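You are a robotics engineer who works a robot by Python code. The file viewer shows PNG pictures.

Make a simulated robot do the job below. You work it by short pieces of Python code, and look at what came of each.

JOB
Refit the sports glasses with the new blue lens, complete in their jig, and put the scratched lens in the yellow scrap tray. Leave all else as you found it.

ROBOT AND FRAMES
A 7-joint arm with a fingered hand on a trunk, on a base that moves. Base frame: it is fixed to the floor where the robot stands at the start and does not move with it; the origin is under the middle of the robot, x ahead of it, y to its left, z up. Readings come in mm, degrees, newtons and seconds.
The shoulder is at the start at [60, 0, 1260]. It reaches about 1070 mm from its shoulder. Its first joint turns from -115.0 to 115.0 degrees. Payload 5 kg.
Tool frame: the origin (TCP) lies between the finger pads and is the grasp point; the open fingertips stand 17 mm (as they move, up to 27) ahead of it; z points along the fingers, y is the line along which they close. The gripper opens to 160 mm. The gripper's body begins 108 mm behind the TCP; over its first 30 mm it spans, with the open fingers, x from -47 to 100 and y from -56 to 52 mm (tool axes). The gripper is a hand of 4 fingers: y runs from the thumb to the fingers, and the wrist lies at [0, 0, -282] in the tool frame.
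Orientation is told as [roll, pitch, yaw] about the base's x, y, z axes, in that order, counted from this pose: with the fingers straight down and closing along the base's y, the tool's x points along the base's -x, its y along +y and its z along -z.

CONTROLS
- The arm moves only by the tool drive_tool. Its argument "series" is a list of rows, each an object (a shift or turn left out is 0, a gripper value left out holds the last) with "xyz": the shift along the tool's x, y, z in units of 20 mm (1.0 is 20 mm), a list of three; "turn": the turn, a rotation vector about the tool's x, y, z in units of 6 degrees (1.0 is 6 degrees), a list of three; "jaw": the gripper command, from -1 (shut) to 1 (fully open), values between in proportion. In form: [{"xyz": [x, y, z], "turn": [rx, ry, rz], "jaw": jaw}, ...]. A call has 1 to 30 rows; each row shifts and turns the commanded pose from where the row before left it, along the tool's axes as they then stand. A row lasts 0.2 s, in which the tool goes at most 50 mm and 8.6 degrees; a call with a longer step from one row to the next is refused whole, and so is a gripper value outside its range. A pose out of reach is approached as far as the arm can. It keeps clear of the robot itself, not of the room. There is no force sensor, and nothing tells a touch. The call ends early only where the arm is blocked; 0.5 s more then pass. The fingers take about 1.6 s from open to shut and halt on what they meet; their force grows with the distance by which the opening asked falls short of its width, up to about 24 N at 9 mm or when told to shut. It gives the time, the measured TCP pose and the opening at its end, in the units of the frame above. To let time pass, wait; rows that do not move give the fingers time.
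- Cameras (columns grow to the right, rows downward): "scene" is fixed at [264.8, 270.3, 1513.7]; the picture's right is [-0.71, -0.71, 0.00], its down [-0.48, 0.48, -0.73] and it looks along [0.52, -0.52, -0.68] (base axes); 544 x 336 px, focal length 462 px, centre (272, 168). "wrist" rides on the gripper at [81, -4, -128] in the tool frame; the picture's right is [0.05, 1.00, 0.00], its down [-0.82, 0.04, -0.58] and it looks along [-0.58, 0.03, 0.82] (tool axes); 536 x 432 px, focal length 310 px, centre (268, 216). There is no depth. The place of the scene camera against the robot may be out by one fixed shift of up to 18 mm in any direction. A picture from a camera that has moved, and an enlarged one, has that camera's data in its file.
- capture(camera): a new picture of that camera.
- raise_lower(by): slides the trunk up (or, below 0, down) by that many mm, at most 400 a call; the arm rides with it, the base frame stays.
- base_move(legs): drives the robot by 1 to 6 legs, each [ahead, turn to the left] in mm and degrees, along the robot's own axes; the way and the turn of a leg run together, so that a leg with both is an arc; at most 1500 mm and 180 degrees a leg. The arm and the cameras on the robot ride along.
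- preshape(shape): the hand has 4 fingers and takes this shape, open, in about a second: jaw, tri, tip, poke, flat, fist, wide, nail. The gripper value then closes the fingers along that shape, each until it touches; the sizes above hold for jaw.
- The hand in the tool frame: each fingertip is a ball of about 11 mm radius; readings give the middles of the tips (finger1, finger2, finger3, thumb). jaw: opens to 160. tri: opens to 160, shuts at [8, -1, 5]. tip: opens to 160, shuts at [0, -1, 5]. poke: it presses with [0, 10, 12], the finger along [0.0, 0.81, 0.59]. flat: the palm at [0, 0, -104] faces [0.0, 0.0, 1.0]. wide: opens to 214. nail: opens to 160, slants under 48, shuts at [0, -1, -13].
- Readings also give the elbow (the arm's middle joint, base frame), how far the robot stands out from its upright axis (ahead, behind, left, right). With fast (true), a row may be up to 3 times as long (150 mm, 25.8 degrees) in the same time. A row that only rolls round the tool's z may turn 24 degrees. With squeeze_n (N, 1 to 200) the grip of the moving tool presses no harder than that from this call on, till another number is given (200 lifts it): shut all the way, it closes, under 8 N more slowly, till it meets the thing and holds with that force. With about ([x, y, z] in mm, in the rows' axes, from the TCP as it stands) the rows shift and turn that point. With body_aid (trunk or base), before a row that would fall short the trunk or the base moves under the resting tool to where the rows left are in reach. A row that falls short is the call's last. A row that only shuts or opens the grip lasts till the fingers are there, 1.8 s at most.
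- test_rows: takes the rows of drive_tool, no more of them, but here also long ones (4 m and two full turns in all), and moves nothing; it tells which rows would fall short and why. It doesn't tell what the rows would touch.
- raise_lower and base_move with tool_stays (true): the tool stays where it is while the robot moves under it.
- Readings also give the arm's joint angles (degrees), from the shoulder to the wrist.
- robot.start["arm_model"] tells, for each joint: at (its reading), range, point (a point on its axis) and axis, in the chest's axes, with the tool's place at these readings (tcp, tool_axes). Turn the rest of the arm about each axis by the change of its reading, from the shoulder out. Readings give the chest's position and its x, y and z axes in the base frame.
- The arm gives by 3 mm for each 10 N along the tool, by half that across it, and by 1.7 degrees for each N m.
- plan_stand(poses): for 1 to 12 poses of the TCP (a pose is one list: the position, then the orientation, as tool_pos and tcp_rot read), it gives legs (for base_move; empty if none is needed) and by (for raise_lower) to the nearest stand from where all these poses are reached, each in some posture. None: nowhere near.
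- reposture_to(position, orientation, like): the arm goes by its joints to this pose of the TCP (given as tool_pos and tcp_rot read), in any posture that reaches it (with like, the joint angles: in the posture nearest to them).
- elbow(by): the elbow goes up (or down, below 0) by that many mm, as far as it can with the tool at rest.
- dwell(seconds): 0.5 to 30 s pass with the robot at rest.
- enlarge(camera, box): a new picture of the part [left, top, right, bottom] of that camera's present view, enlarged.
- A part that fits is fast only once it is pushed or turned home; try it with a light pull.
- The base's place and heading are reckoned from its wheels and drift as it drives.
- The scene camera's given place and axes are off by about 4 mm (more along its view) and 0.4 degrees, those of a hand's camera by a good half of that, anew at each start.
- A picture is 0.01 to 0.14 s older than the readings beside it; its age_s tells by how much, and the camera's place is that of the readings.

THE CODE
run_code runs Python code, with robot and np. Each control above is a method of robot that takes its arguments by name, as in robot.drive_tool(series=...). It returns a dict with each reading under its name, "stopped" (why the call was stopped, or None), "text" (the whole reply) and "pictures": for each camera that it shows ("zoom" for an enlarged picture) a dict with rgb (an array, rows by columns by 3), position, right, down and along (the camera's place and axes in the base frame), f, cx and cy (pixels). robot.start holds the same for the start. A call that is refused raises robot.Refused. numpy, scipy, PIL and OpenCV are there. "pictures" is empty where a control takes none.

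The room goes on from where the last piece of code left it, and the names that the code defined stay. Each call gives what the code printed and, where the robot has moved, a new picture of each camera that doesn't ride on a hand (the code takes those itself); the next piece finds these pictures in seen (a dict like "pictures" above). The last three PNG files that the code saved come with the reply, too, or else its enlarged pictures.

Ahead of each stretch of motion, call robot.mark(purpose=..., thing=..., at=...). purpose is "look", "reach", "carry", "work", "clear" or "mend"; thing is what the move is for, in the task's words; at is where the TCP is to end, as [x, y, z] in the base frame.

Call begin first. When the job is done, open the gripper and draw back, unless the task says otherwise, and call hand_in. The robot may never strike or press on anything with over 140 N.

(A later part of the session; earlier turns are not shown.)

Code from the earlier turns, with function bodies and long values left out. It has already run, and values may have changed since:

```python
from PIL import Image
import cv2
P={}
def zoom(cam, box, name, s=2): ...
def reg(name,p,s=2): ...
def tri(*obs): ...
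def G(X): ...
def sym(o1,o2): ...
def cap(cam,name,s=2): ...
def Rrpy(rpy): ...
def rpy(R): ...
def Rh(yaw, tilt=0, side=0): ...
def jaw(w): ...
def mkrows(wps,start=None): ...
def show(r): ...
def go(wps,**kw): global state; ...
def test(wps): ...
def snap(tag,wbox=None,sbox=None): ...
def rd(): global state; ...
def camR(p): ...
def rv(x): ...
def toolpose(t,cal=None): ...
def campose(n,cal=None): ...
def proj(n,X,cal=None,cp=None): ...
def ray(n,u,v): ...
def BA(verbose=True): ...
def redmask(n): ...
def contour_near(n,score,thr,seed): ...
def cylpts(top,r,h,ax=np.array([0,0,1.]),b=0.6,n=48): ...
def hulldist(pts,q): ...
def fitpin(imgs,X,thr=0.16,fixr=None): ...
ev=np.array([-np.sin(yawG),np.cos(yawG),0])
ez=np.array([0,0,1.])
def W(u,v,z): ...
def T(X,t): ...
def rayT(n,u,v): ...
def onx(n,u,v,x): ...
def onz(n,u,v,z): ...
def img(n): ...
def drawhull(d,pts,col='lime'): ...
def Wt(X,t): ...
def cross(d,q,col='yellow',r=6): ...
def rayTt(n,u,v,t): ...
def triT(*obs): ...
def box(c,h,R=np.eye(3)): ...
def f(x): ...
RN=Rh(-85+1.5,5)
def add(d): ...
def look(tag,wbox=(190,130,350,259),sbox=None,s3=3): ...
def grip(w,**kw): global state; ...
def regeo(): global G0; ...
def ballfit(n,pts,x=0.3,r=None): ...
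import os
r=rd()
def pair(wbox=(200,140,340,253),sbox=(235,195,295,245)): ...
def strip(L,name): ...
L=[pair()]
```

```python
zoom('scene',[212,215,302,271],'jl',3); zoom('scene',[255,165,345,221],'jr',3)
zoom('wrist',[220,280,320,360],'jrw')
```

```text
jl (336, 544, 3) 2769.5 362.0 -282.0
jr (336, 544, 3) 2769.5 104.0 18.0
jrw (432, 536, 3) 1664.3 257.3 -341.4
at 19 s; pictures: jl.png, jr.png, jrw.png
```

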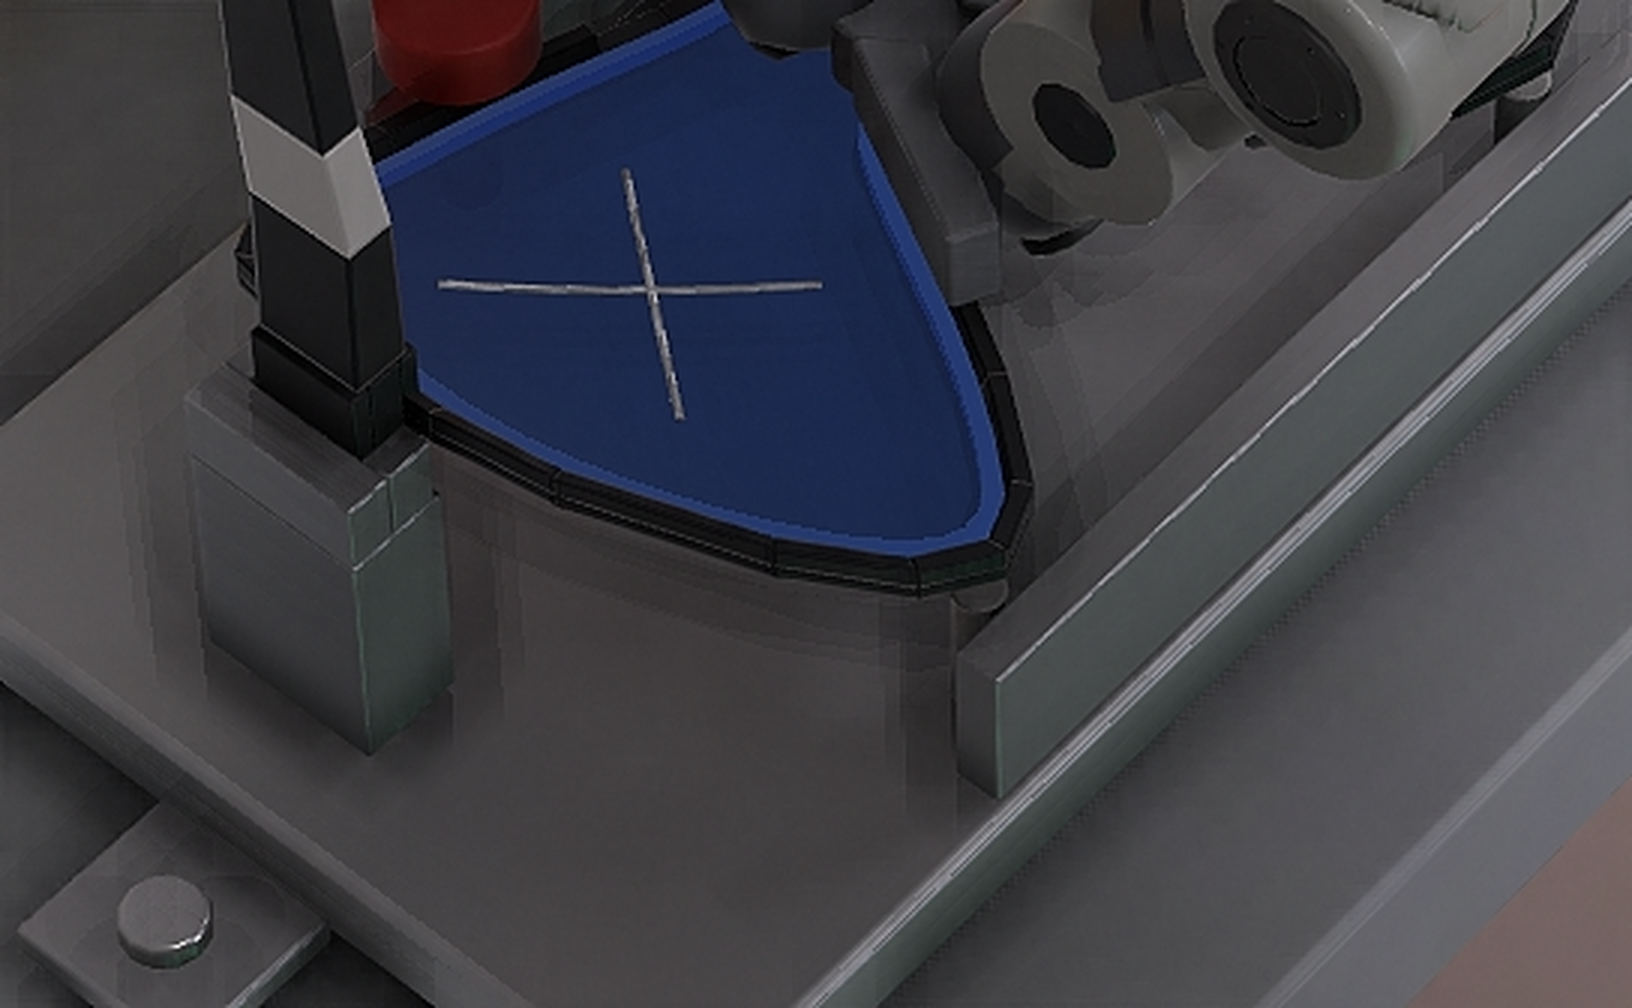

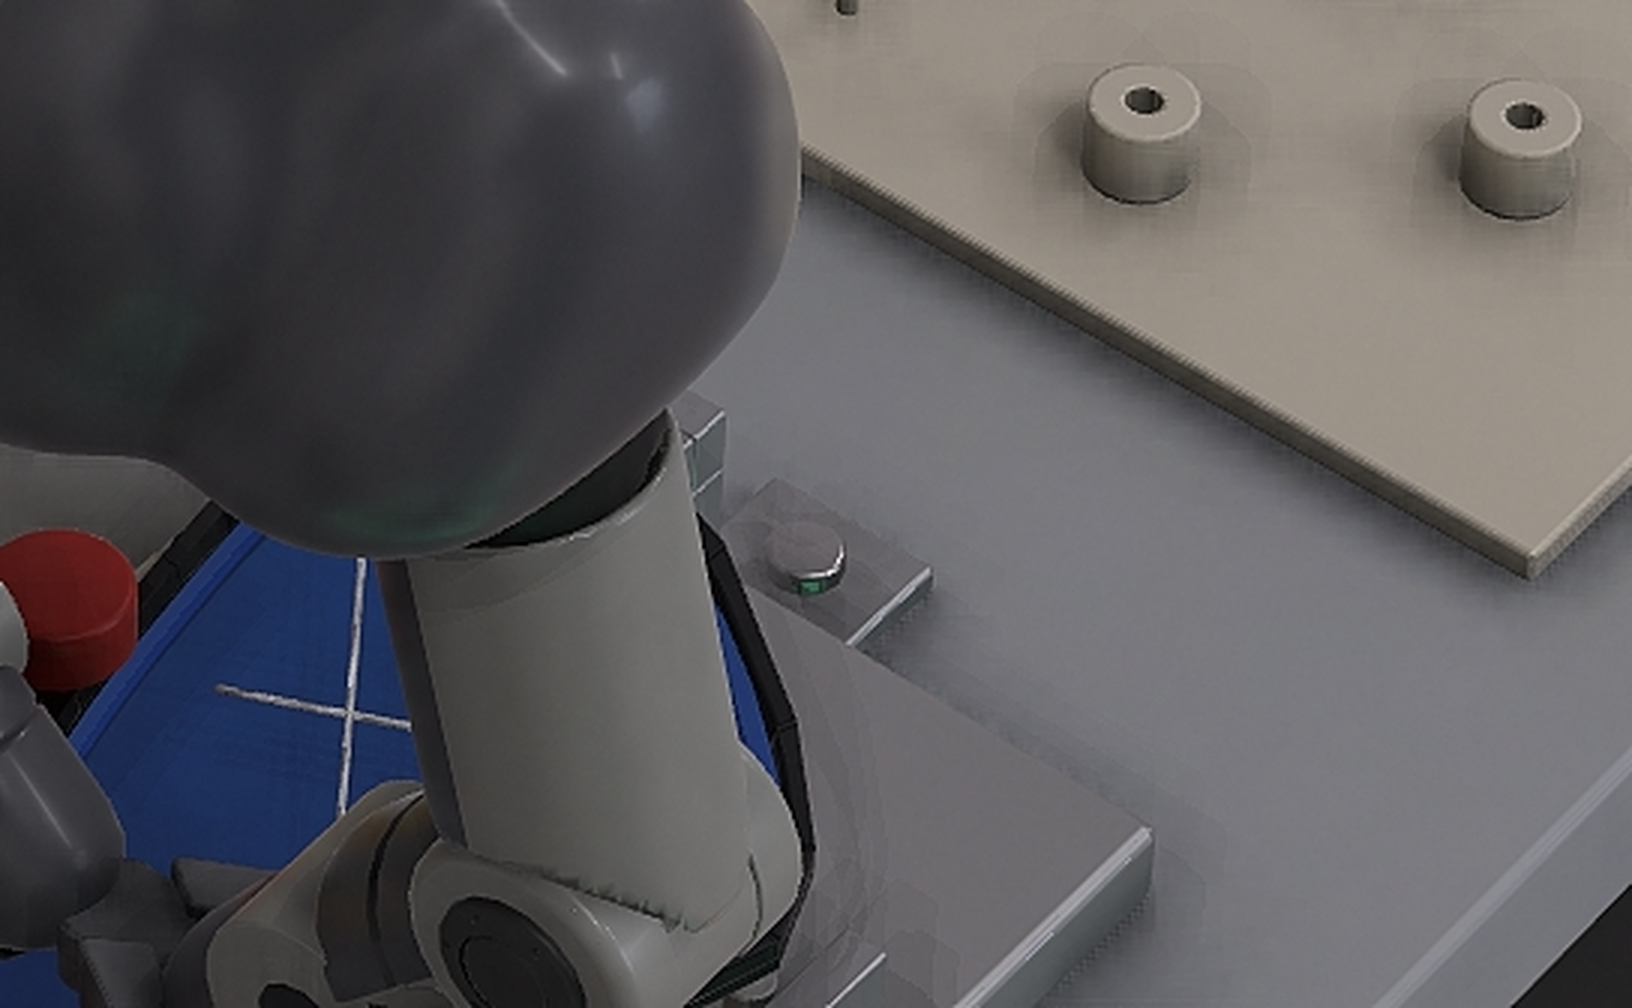

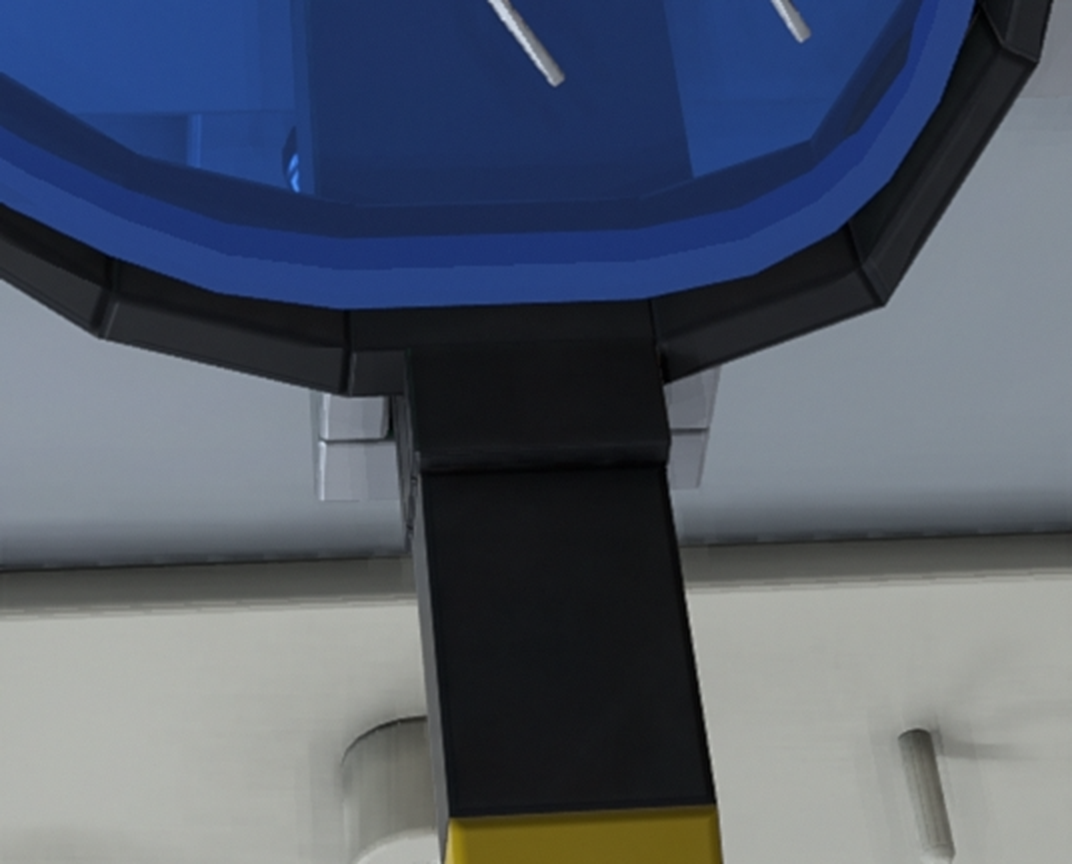

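```python
rd(); L=[pair()]
go([(W(-39.4,0,848.8),RN,None,2.5)]); rd(); L.append(pair())
strip(L,'pull.png')
```

```text
t 19.6 stopped None pos [ 694.9 -145.7  844.7] rot [5.2, 0.1, -83.7] w 16.0 | err [0.7, -0.31, -2.1] [0.12, -0.19, -0.2]
  tips [[30.0, 102.9, 1.8], [0.6, 15.2, 5.4], [-30.0, 95.0, 4.5], [0.3, -18.8, 3.4]] 
  q [18.6, 47.5, -0.4, 116.2, 9.2, 13.8, -41.0] chest [173.4, -0.7, 1259.8]
t 20.2 stopped None pos [ 694.5 -147.1  848.6] rot [5.2, 0.1, -83.7] w 15.9 | err [0.5, -1.69, -0.2] [0.12, -0.19, -0.2]
  tips [[30.0, 102.9, 1.8], [0.6, 15.2, 5.4], [-30.0, 95.0, 4.5], [0.3, -18.8, 3.4]] 
  q [18.6, 47.2, -0.4, 116.4, 9.1, 14.1, -41.0] chest [173.5, -0.6, 1259.8]
t 20.7 stopped None pos [ 694.4 -147.   848.7] rot [5.2, 0.1, -83.7] w 15.9 | err [0.4, -1.59, -0.1] [0.12, -0.19, -0.2]
  tips [[30.0, 102.9, 1.8], [0.6, 15.2, 5.4], [-30.0, 95.0, 4.5], [0.3, -18.8, 3.4]] 
  q [18.6, 47.1, -0.4, 116.4, 9.1, 14.1, -41.0] chest [173.4, -0.7, 1259.8]
at 21 s; pictures: scene, pull.png
```

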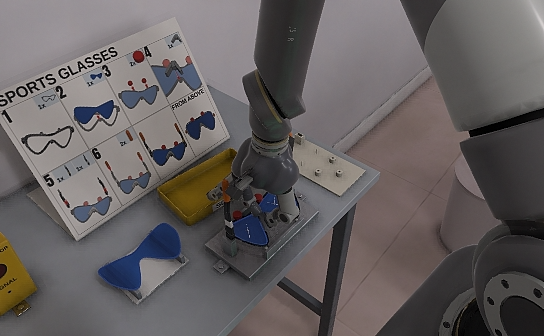

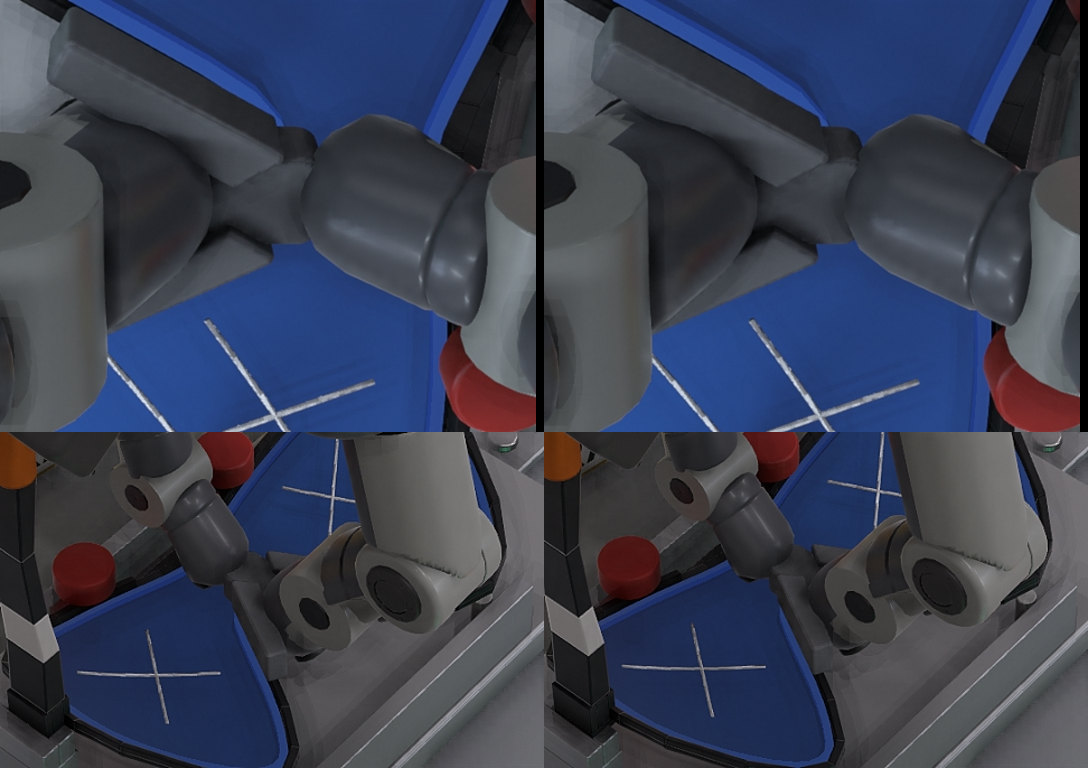

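```python
def gray(n): return cv2.cvtColor(P[n]['rgb'],cv2.COLOR_RGB2GRAY).astype(np.float32)
def track(n1,n2,q,h=12,srch=12,q2=None):
    """display-coordinate point q in n1 -> in n2 (same zoom), subpixel"""
    s1,s2=P[n1]['s'],P[n2]['s']; a=gray(n1); b=gray(n2)
    x,y=q[0]/s1,q[1]/s1
    if q2 is None: x2,y2=x-P[n1]['cx']+P[n2]['cx'],y-P[n1]['cy']+P[n2]['cy']
    else: x2,y2=q2[0]/s2,q2[1]/s2
    U=4
    A=cv2.resize(cv2.getRectSubPix(a,(2*h+1,2*h+1),(x-.5,y-.5)),None,fx=U,fy=U,interpolation=cv2.INTER_CUBIC)
    B=cv2.resize(cv2.getRectSubPix(b,(2*(h+srch)+1,)*2,(x2-.5,y2-.5)),None,fx=U,fy=U,interpolation=cv2.INTER_CUBIC)
    M=cv2.matchTemplate(B,A,cv2.TM_CCOEFF_NORMED); _,v,_,l=cv2.minMaxLoc(M)
    d=np.array(l)/U-srch
    return d,round(v,2)
for nm,q in {'x3':(468,847),'pinL':(280,540),'band':(140,720),'sleeve':(100,345),'bolt':(1400,200),'fwall':(1470,600)}.items():
    print(nm,[(n,)+track('j3',n,q) for n in ('w4s','w5s','w6s','w8s')])
print()
for nm,q in {'x3':(550,203),'pinL':(715,250),'x2':(544,497),'fwall':(262,125),'holder':(440,755),'label':(900,290),'band':(550,715)}.items():
    print(nm,[(n,)+track('w4',n,q,h=8,srch=4) for n in ('w5','w7','w8')])
```

```text
x3 [('w4s', array([ -4.25, -12.  ]), 0.3), ('w5s', array([-0.75,  0.5 ]), 0.96), ('w6s', array([-0.25,  0.75]), 0.96), ('w8s', array([1.75, 2.25]), 0.95)]
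pinL [('w4s', array([-9.75,  9.75]), 0.25), ('w5s', array([ 4., 12.]), 0.11), ('w6s', array([ 2., 12.]), -0.01), ('w8s', array([ 6.75, 11.75]), 0.13)]
band [('w4s', array([0., 0.]), 0.99), ('w5s', array([-1.75, -0.25]), 0.99), ('w6s', array([-1.75,  0.  ]), 0.99), ('w8s', array([0. , 1.5]), 0.98)]
sleeve [('w4s', array([0.  , 0.25]), 0.99), ('w5s', array([-2.75, -0.5 ]), 0.99), ('w6s', array([-2.  ,  0.25]), 0.99), ('w8s', array([-0.25,  1.5 ]), 0.99)]
bolt [('w4s', array([0., 0.]), 0.98), ('w5s', array([0., 0.]), 0.99), ('w6s', array([0., 0.]), 0.98), ('w8s', array([0., 0.]), 0.98)]
fwall [('w4s', array([0., 0.]), 0.97), ('w5s', array([0., 0.]), 0.99), ('w6s', array([0., 0.]), 0.99), ('w8s', array([0., 0.]), 0.98)]

x3 [('w5', array([ 0.75, -1.25]), 0.87), ('w7', array([-1.75, -1.  ]), 0.88), ('w8', array([-3., -1.]), 0.9)]
pinL [('w5', array([ 0.  , -0.75]), 0.99), ('w7', array([ 0.25, -0.75]), 0.99), ('w8', array([-0.75, -0.75]), 0.99)]
x2 [('w5', array([ 0. , -0.5]), 0.93), ('w7', array([-1.5,  0. ]), 0.96), ('w8', array([-2.25,  0.  ]), 0.93)]
fwall [('w5', array([ 0.5, -0.5]), 0.99), ('w7', array([-2.75, -0.25]), 0.98), ('w8', array([-1.75, -0.25]), 0.99)]
holder [('w5', array([ 0.  , -0.25]), 1.0), ('w7', array([-0.75,  0.5 ]), 0.99), ('w8', array([-0.5,  0.5]), 0.99)]
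label [('w5', array([ 0.5 , -0.25]), 0.99), ('w7', array([-0.5,  0. ]), 0.99), ('w8', array([ 0.  , -0.25]), 0.99)]
band [('w5', array([-2.25, -0.25]), 1.0), ('w7', array([-2.5 ,  0.75]), 1.0), ('w8', array([-1.5,  0.5]), 1.0)]
at 21 s; pictures: none, as the robot has not moved
```

```python
zoom('scene',[212,215,302,271],'jl2',3); zoom('scene',[0,220,130,336],'ybox',2); zoom('scene',[0,10,240,240],'board',3)
```

```text
jl2 (336, 544, 3) 2769.5 362.0 -282.0
ybox (336, 544, 3) 1337.0 787.9 -150.6
board (336, 544, 3) 674.3 397.4 230.8
at 21 s; pictures: jl2.png, ybox.png, board.png
```

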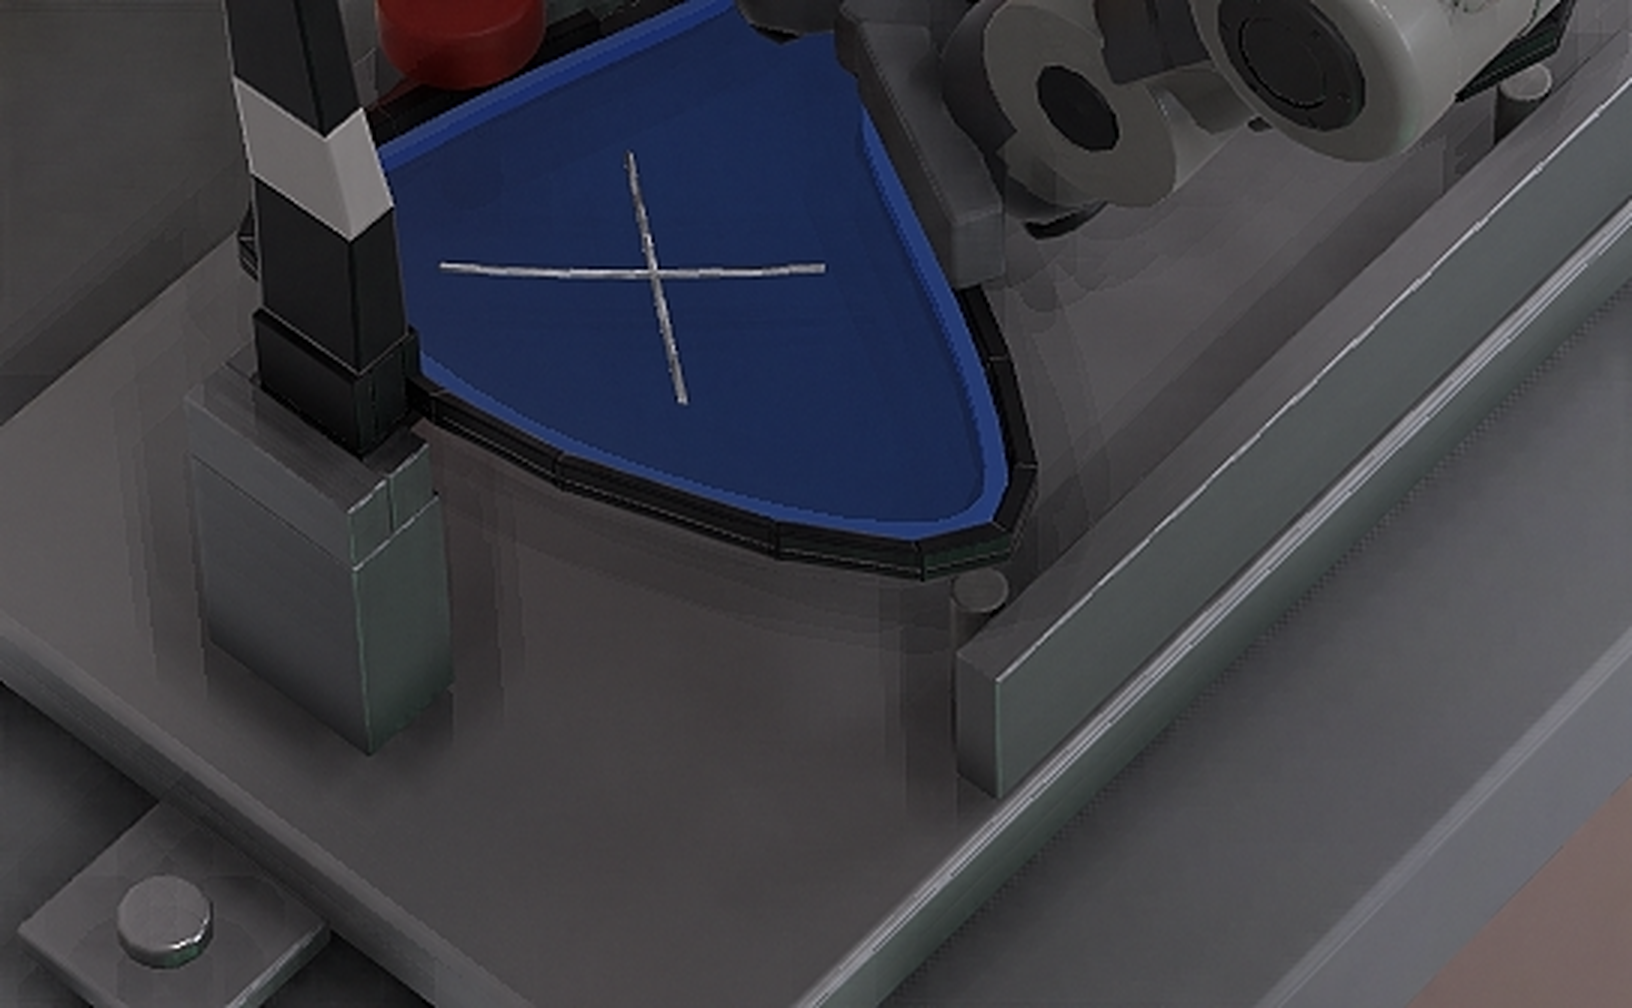

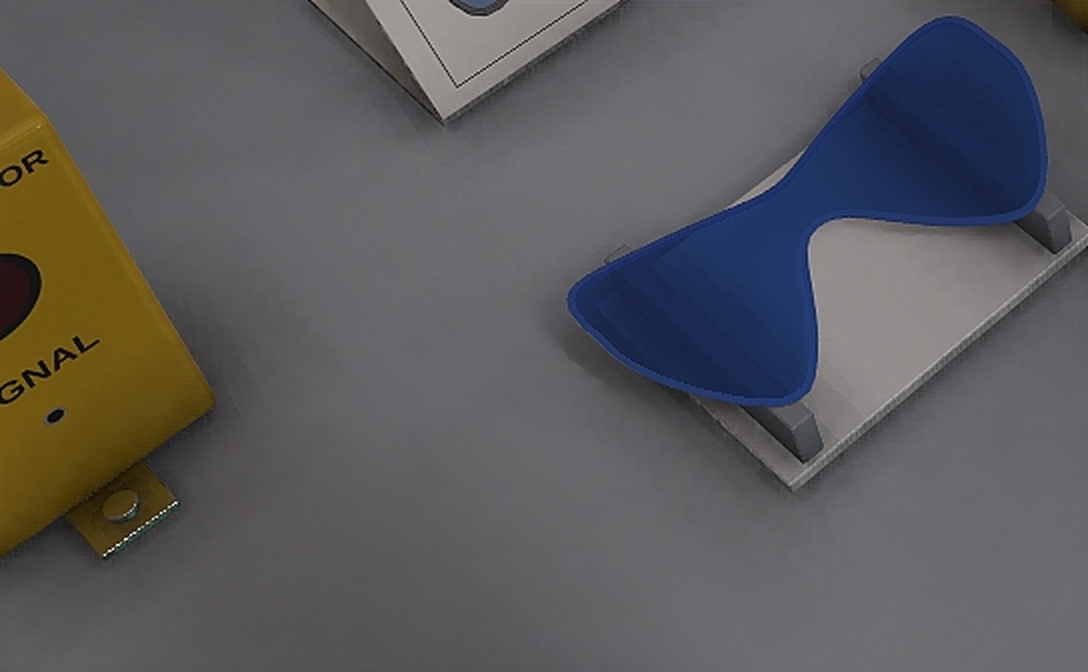

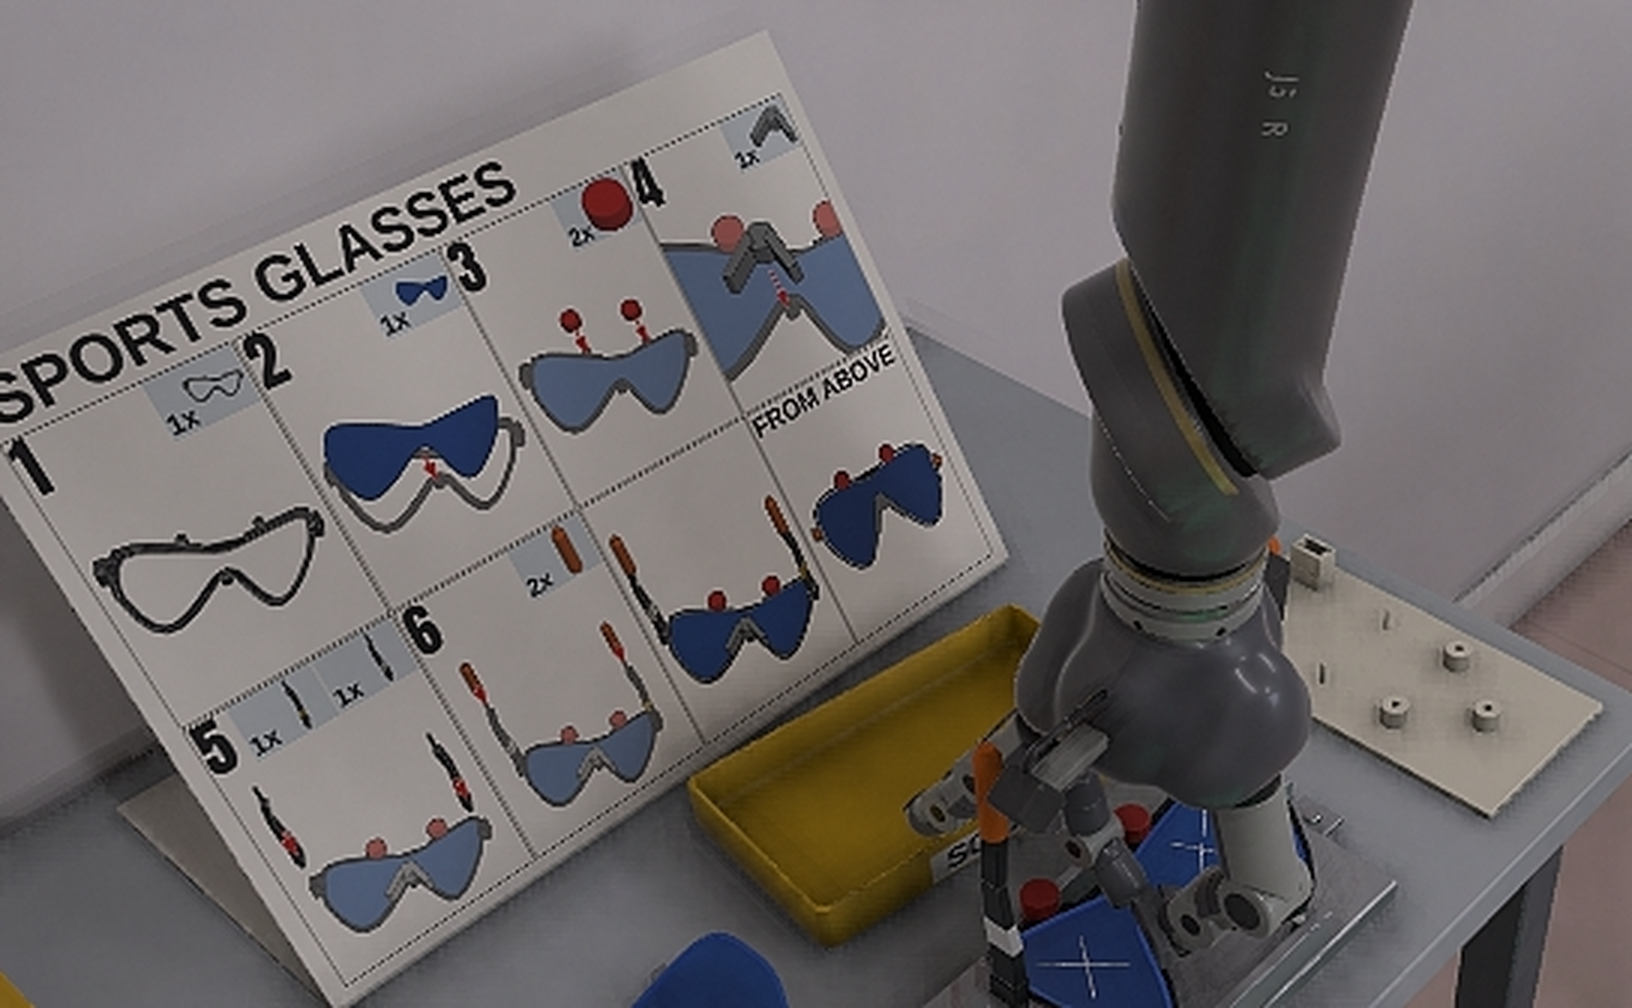

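```python
robot.mark(purpose='work',thing='sports glasses in their jig',at=list(W(-39.4,0,838)))
def szoom(name,box=(212,205,302,261)):
    reg(name,robot.enlarge(camera='scene',box=list(box))['pictures']['zoom'],3)
def wzoom(name,box=(190,130,350,259)):
    reg(name,robot.enlarge(camera='wrist',box=list(box))['pictures']['zoom'],2)
def frame_shift(n):
    return {k:track('j3',n,q,srch=22) for k,q in {'x3':(468,847),'band':(140,720)}.items()}
go([(W(-39.4,0,842.4),RN,None,3.2),(W(-39.4,0,838),RN,None,2.2),(W(-39.4,0,838),RN,None,2.2)])
szoom('t1'); print(frame_shift('t1')); L=[pair()]
go([(W(-39.4,0,845.5),RN,None,2.5),(W(-39.4,0,845.5),RN,None,2.5)])
szoom('t2'); print(frame_shift('t2')); L.append(pair())
strip(L,'pull.png')
```

```text
t 21.8 stopped None pos [ 694.9 -145.5  841.4] rot [5.4, 0.1, -83.7] w 16.4 | err [0.9, -0.09, 3.4] [0.14, -0.39, -0.2]
  tips [[30.0, 102.9, 1.8], [0.6, 15.2, 5.4], [-30.0, 95.0, 4.5], [0.3, -18.8, 3.4]] 
  q [19.0, 48.2, -0.1, 116.0, 9.4, 13.1, -40.9] chest [172.6, -0.9, 1260.0]
{'x3': (array([3.25, 1.25]), 0.97), 'band': (array([1.5 , 0.25]), 0.98)}
t 22.8 stopped None pos [ 693.9 -145.3  845.2] rot [5.2, 0.1, -83.6] w 16.1 | err [-0.1, 0.11, -0.3] [0.12, -0.19, -0.1]
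  tips [[30.0, 102.9, 1.8], [0.6, 15.2, 5.4], [-30.0, 95.0, 4.5], [0.3, -18.8, 3.4]] 
  q [18.7, 47.6, -0.3, 116.2, 9.1, 13.7, -40.9] chest [173.9, -1.2, 1261.3]
{'x3': (array([ 2., -4.]), 0.98), 'band': (array([-0.25, -6.  ]), 0.98)}
at 23 s; pictures: scene, pull.png
```

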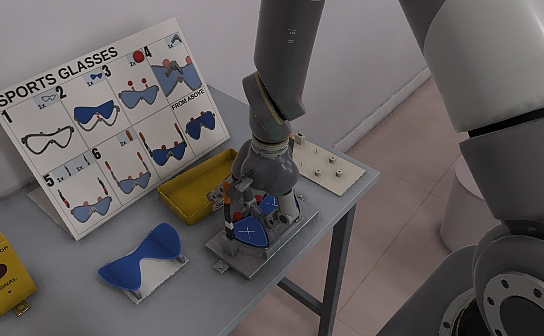

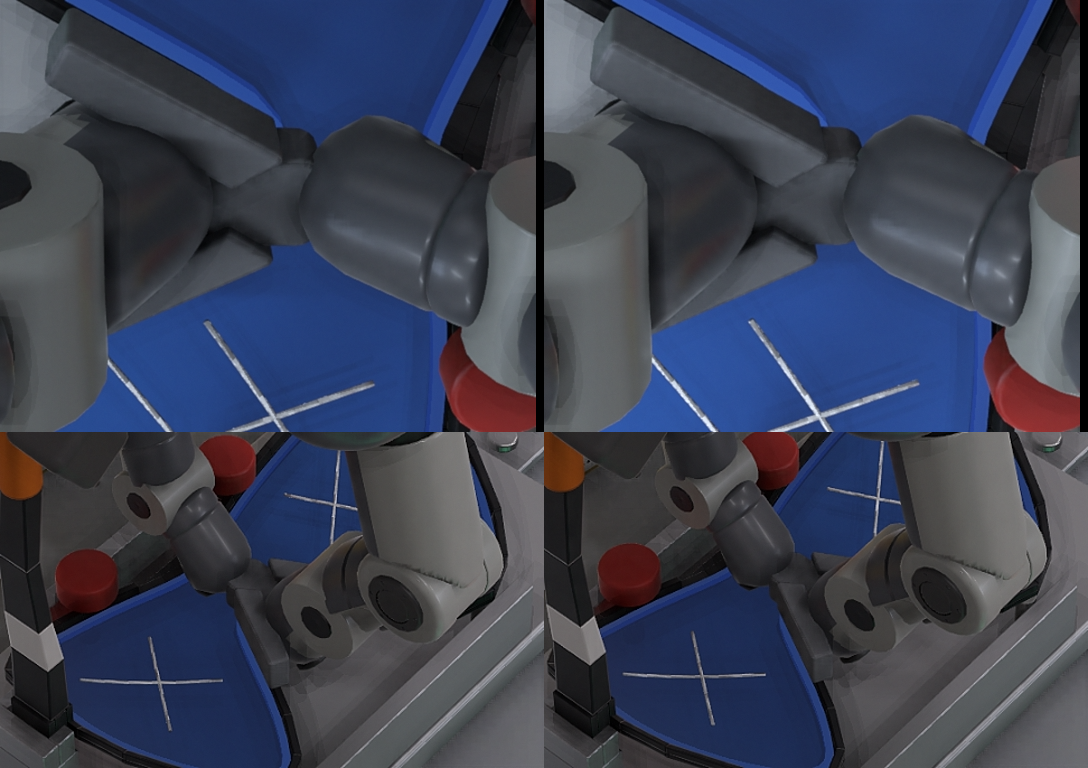

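```python
robot.mark(purpose='work',thing='nose piece of the glasses',at=list(W(-39.4,0,845.5)))
r=robot.drive_tool(series=[{'jaw':-1},{},{},{},{}],squeeze_n=5); state=r; show(r)
szoom('t3'); print(frame_shift('t3')); L=[L[-1],pair()]
strip(L,'pull.png')
```

```text
t 24.2 stopped None pos [ 693.9 -145.3  845.1] rot [5.2, 0.1, -83.6] w 14.8 | err [-0.1, 0.11, -0.4] [0.12, -0.19, -0.1]
  tips [[30.4, 105.7, 0.1], [-0.8, 15.6, 6.2], [-30.0, 95.0, 4.5], [0.2, -20.0, 4.9]] 
  q [18.7, 47.6, -0.3, 116.2, 9.1, 13.7, -40.8] chest [174.0, -1.2, 1261.3]
{'x3': (array([ 2., -1.]), 0.96), 'band': (array([-2.25, -3.75]), 0.98)}
at 24 s; pictures: scene, pull.png
```

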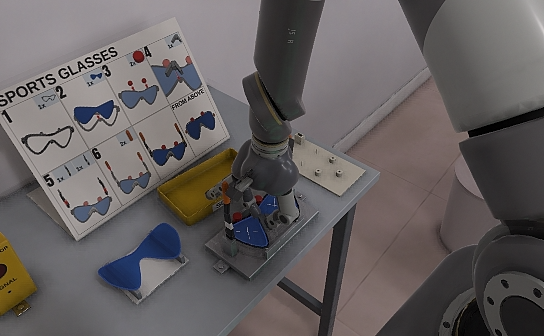

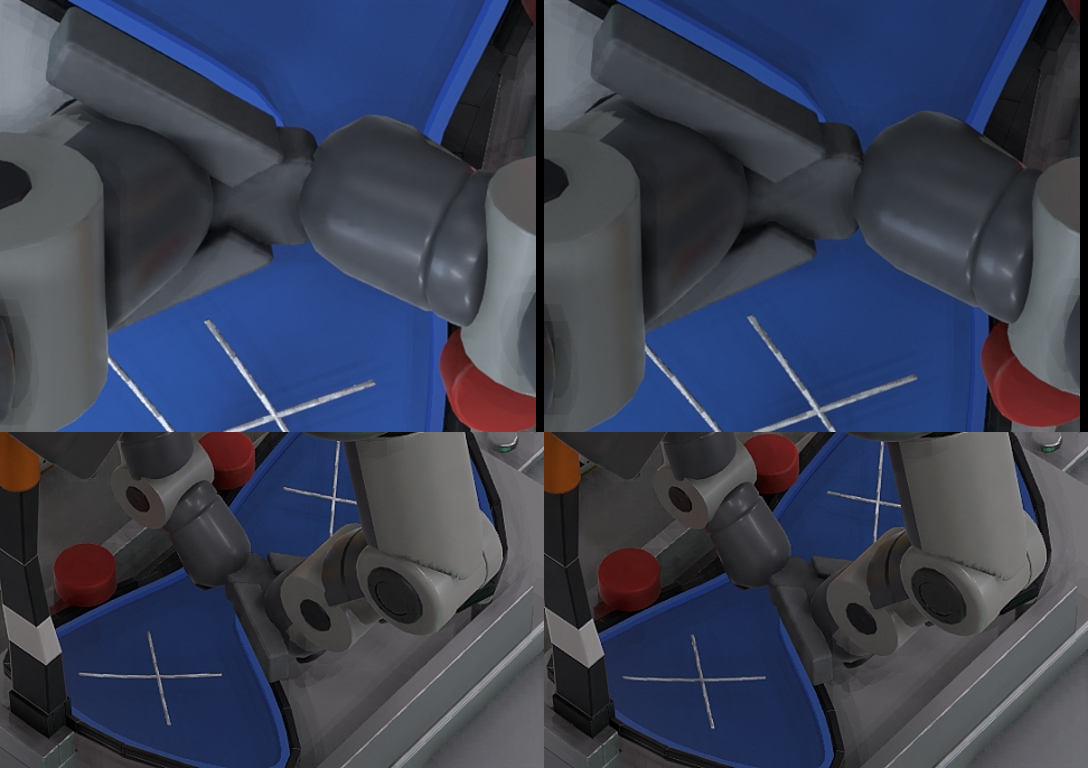

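```python
robot.mark(purpose='work',thing='nose piece of the glasses',at=list(W(-39.4,0,836)))
cf=np.array([0.3,17.5,14.5])
Cn=W(-39.4,0,842.3)+RN@cf; print(G(Cn))
def npose(tilt,press,yaw=3.0):
    R=Rh(-85+yaw,tilt); return Cn-R@cf-press*ez-0.45*ev*0,R
go([npose(7.5,1.5)+(None,2)])
r=robot.drive_tool(series=[{'jaw':-1},{},{},{},{},{}],squeeze_n=200); state=r; show(r)
go([npose(7.5,7.5)+(None,2)])
szoom('t4'); print(frame_shift('t4')); L=[pair()]
go([npose(5,7.5)+(None,2),npose(5,7.5)+(None,2)])
szoom('t5'); print(frame_shift('t5')); L.append(pair())
strip(L,'pull.png')
```

```text
[-20.72   0.79 829.38]
t 25.3 stopped None pos [ 693.  -147.1  843.3] rot [7.6, -0.1, -82.3] w 15.4 | err [-0.53, -1.13, 3.33] [-0.09, -0.11, -0.3]
  tips [[30.4, 105.7, 0.1], [-0.2, 17.5, 5.4], [-30.6, 98.2, 3.3], [-0.2, -18.6, 3.7]] 
  q [22.0, 47.7, 2.5, 117.8, 9.7, 9.3, -42.1] chest [172.3, -0.2, 1260.9]
t 26.7 stopped None pos [ 692.8 -146.   841.5] rot [7.6, -0.1, -82.4] w 15.7 | err [-0.73, -0.03, 1.53] [-0.09, -0.11, -0.4]
  tips [[29.4, 101.3, 1.6], [0.2, 15.8, 5.7], [-30.0, 94.5, 5.4], [0.0, -18.3, 3.3]] 
  q [22.0, 47.8, 2.5, 117.8, 9.7, 9.2, -42.0] chest [172.4, -0.6, 1260.8]
t 27.5 stopped None pos [ 693.8 -147.3  839.8] rot [8.0, 0.0, -82.4] w 16.2 | err [0.27, -1.33, 5.83] [0.07, -0.5, -0.4]
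  tips [[30.1, 98.6, 2.6], [0.2, 15.8, 5.7], [-30.0, 94.5, 5.4], [0.0, -18.3, 3.3]] 
  q [22.4, 48.0, 2.9, 117.8, 9.8, 8.6, -42.0] chest [171.9, 0.8, 1261.5]
{'x3': (array([3.25, 0.75]), 0.97), 'band': (array([2., 0.]), 0.99)}
t 28.1 stopped None pos [ 693.9 -145.7  840.8] rot [5.7, 0.0, -82.2] w 16.8 | err [-0.17, 0.19, 6.0] [0.1, -0.69, -0.2]
  tips [[30.1, 98.6, 2.6], [0.2, 15.3, 3.9], [-30.0, 94.5, 5.4], [0.3, -18.7, 2.8]] 
  q [19.4, 48.3, 0.3, 116.0, 8.7, 12.8, -41.8] chest [172.1, 0.3, 1261.2]
{'x3': (array([3.25, 0.75]), 0.97), 'band': (array([2., 0.]), 0.99)}
at 28 s; pictures: scene, pull.png
```

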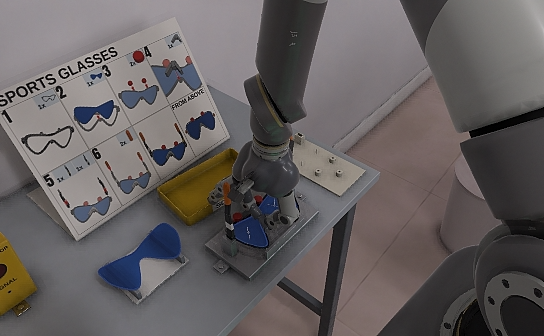

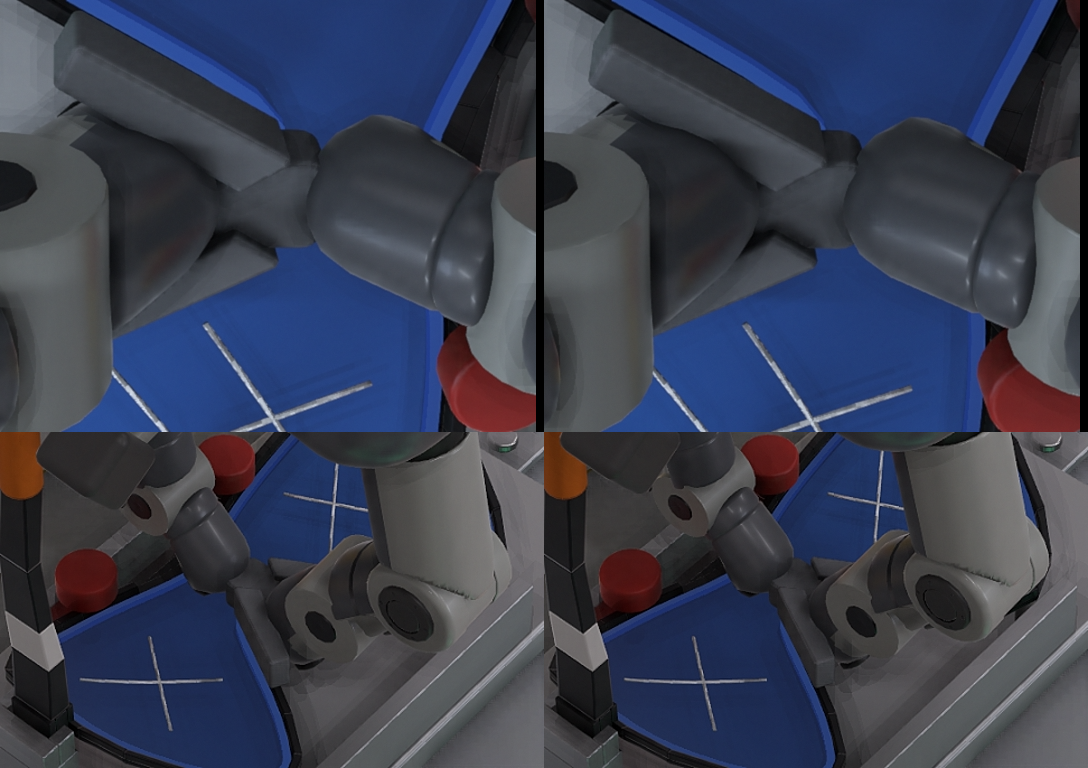

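```python
go([npose(2.5,7.5)+(None,2),npose(2.5,7.5)+(None,2)])
szoom('t6'); print(frame_shift('t6')); L.append(pair())
for n in ('t4','t5','t6'): print(n,track('j3',n,(780,830),h=8,srch=10),track('j3',n,(680,615),h=8,srch=10))
strip(L,'pull.png')
```

```text
t 28.7 stopped None pos [ 695.6 -146.3  841.7] rot [2.9, 0.0, -82.0] w 16.8 | err [0.96, -0.49, 6.1] [0.06, -0.4, -0.0]
  tips [[30.1, 98.6, 2.6], [0.2, 15.3, 3.9], [-30.0, 94.5, 5.4], [0.3, -18.7, 2.8]] 
  q [16.3, 48.8, -2.3, 113.8, 7.3, 17.4, -41.3] chest [172.4, 0.5, 1261.2]
{'x3': (array([3.25, 0.75]), 0.97), 'band': (array([2., 0.]), 0.98)}
t4 (array([ 2.5, -1.5]), 0.92) (array([ 1.25, -0.75]), 0.97)
t5 (array([ 3.  , -0.25]), 0.97) (array([ 1.  , -0.75]), 0.98)
t6 (array([ 2.25, -2.25]), 0.96) (array([-0.25, -1.75]), 0.98)
at 29 s; pictures: scene, pull.png
```

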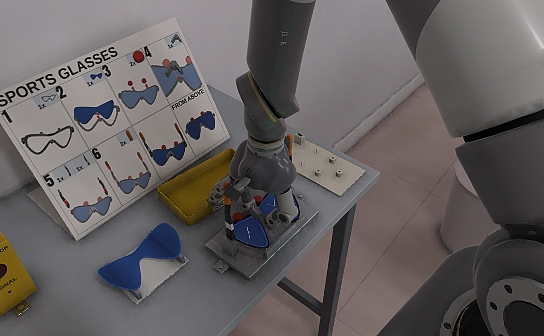

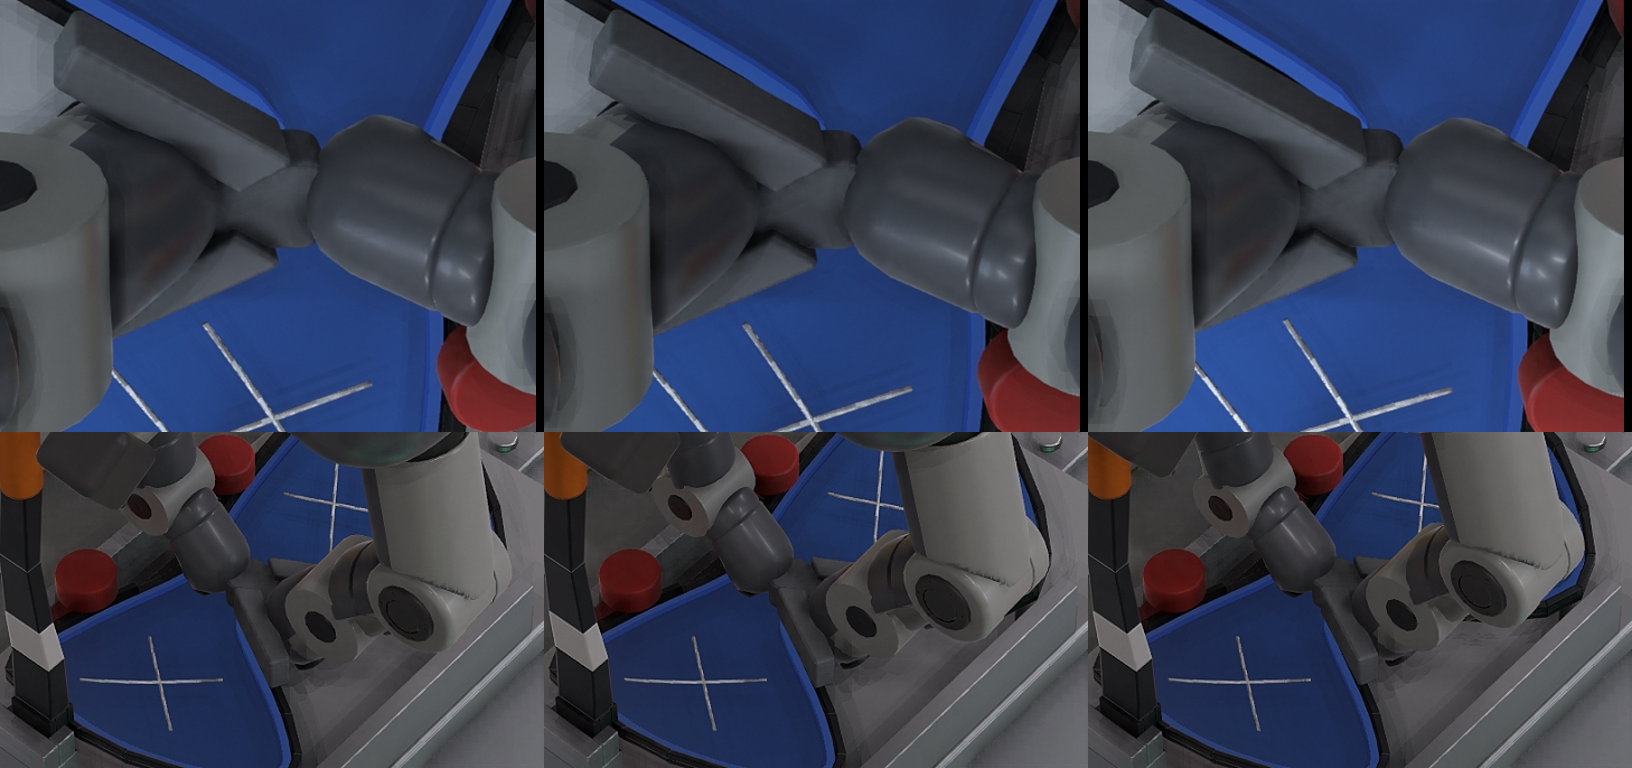

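```python
robot.mark(purpose='work',thing='nose piece of the glasses',at=list(npose(3.5,-4)[0]))
go([npose(2.8,0)+(None,3),npose(3.5,-3.5)+(None,2)])
szoom('t7'); print(frame_shift('t7')); L=[L[-1],pair()]
for n in ('t7',): print(n,track('j3',n,(780,830),h=8,srch=16),track('j3',n,(680,615),h=8,srch=16))
strip(L,'pull.png')
```

```text
t 29.9 stopped None pos [ 693.8 -147.   846.3] rot [3.2, 0.0, -82.0] w 16.0 | err [-0.61, -1.15, 0.01] [-0.04, 0.3, 0.0]
  tips [[30.1, 98.6, 2.6], [-0.1, 14.6, 5.0], [-30.0, 94.5, 5.4], [0.3, -18.7, 2.8]] 
  q [16.6, 47.9, -2.2, 114.6, 7.2, 17.4, -41.4] chest [174.2, -0.0, 1259.9]
{'x3': (array([ 4., -1.]), 0.97), 'band': (array([-1.25, -4.5 ]), 0.98)}
t7 (array([  5.5, -16. ]), 0.86) (array([ 3.25, -9.25]), 0.97)
at 30 s; pictures: scene, pull.png
```

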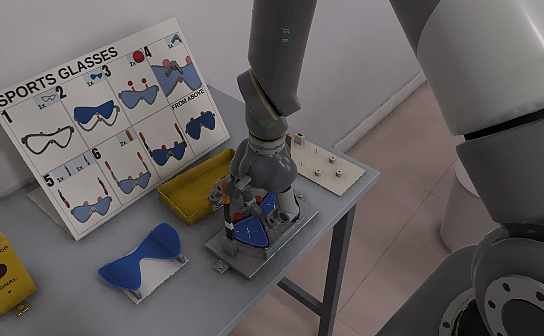

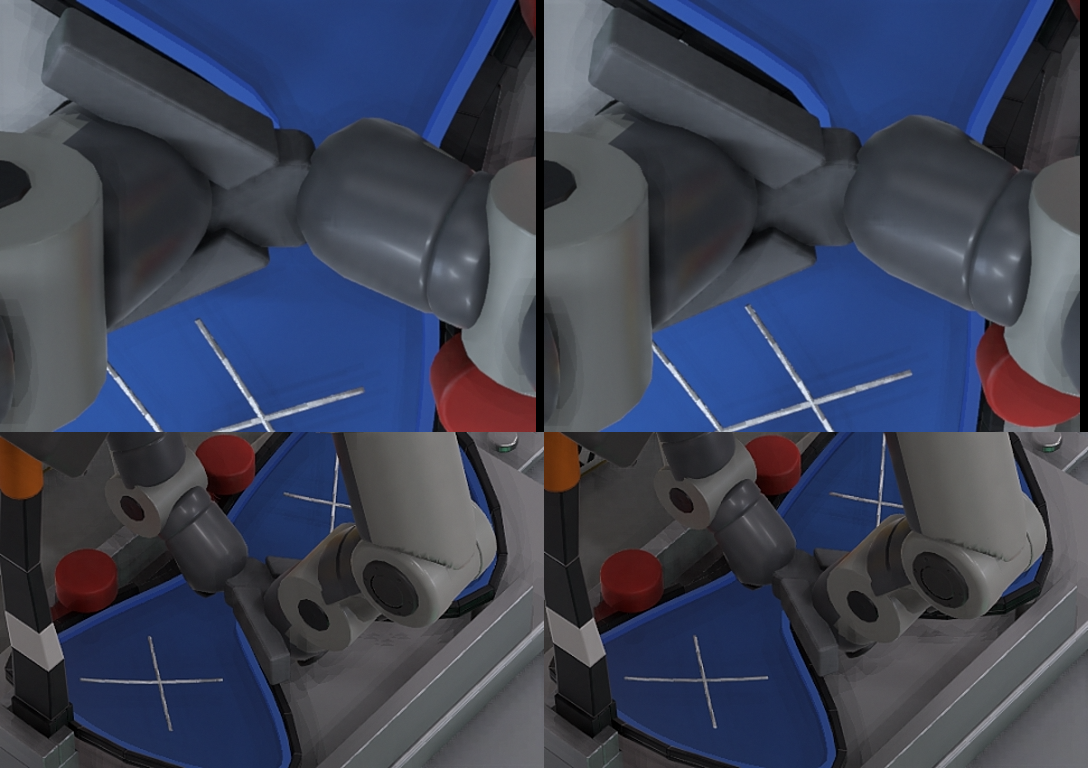

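```python
robot.mark(purpose='work',thing='nose piece of the glasses',at=list(npose(5,-9)[0]))
go([npose(5,-5)+(None,2),npose(5,-9)+(None,2)])
szoom('t8'); print(frame_shift('t8')); L=[L[-1],pair()]
strip(L,'pull.png')
```

```text
t 30.8 stopped None pos [ 693.7 -146.4  850.2] rot [4.9, 0.2, -82.1] w 14.9 | err [-0.37, -0.51, -1.1] [0.18, 0.13, -0.1]
  tips [[30.1, 98.6, 2.6], [0.1, 12.6, 3.8], [-30.0, 94.5, 5.4], [0.5, -18.0, 3.2]] 
  q [18.8, 46.9, -0.4, 116.2, 8.0, 14.9, -42.0] chest [173.9, -0.3, 1259.9]
{'x3': (array([3.25, 1.  ]), 0.97), 'band': (array([1.5, 0. ]), 0.98)}
at 31 s; pictures: scene, pull.png
```

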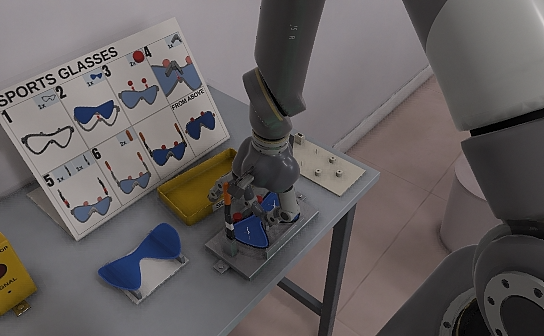

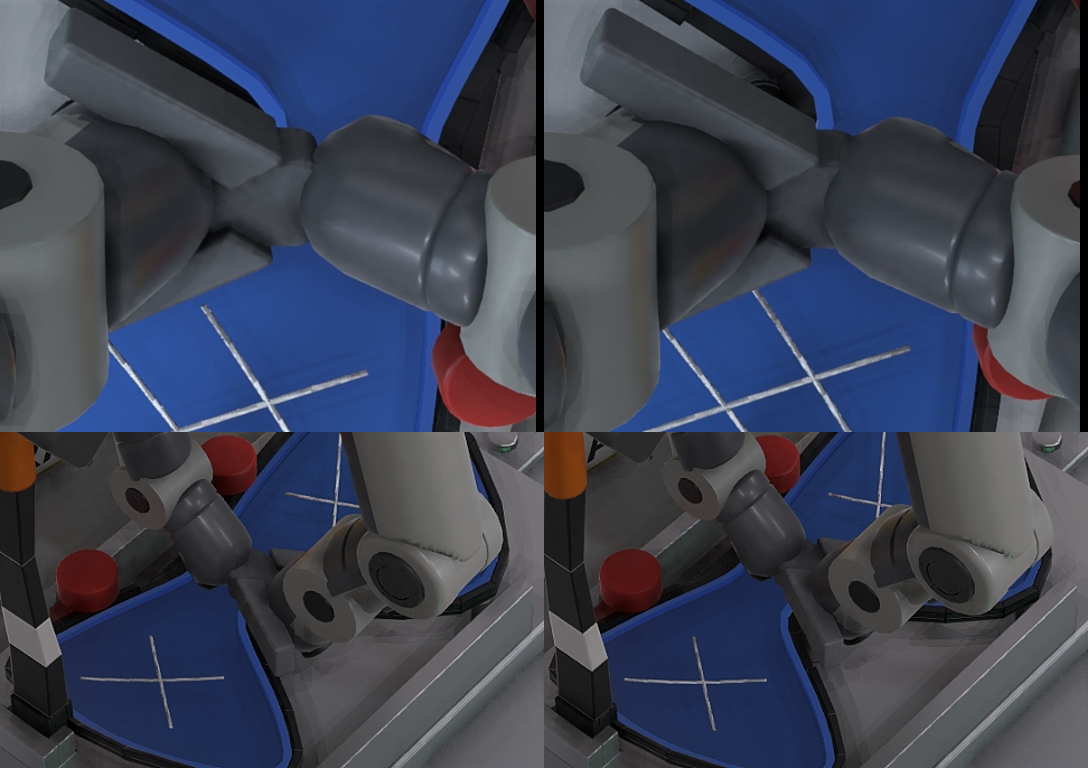

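```python
r=robot.drive_tool(series=[{'jaw':-1},{}],squeeze_n=8); state=r; show(r)
look('w9',wbox=(205,135,325,232),sbox=[232,192,292,240])
```

```text
t 31.7 stopped None pos [ 694.  -146.3  850.1] rot [4.9, 0.2, -82.0] w 13.8 | err [-0.07, -0.41, -1.2] [0.18, 0.13, 0.0]
  tips [[30.2, 94.7, 3.8], [-0.5, 13.9, 4.3], [-30.8, 93.7, 4.7], [0.5, -18.0, 3.2]] 
  q [18.8, 46.9, -0.4, 116.2, 8.0, 14.9, -42.0] chest [174.1, -0.2, 1259.9]
w9a (432, 536, 3) 1382.8 281.4 360.7
w9s (336, 544, 3) 3231.0 342.0 -168.0
at 32 s; pictures: scene, w9.png, w9a.png, w9s.png
```

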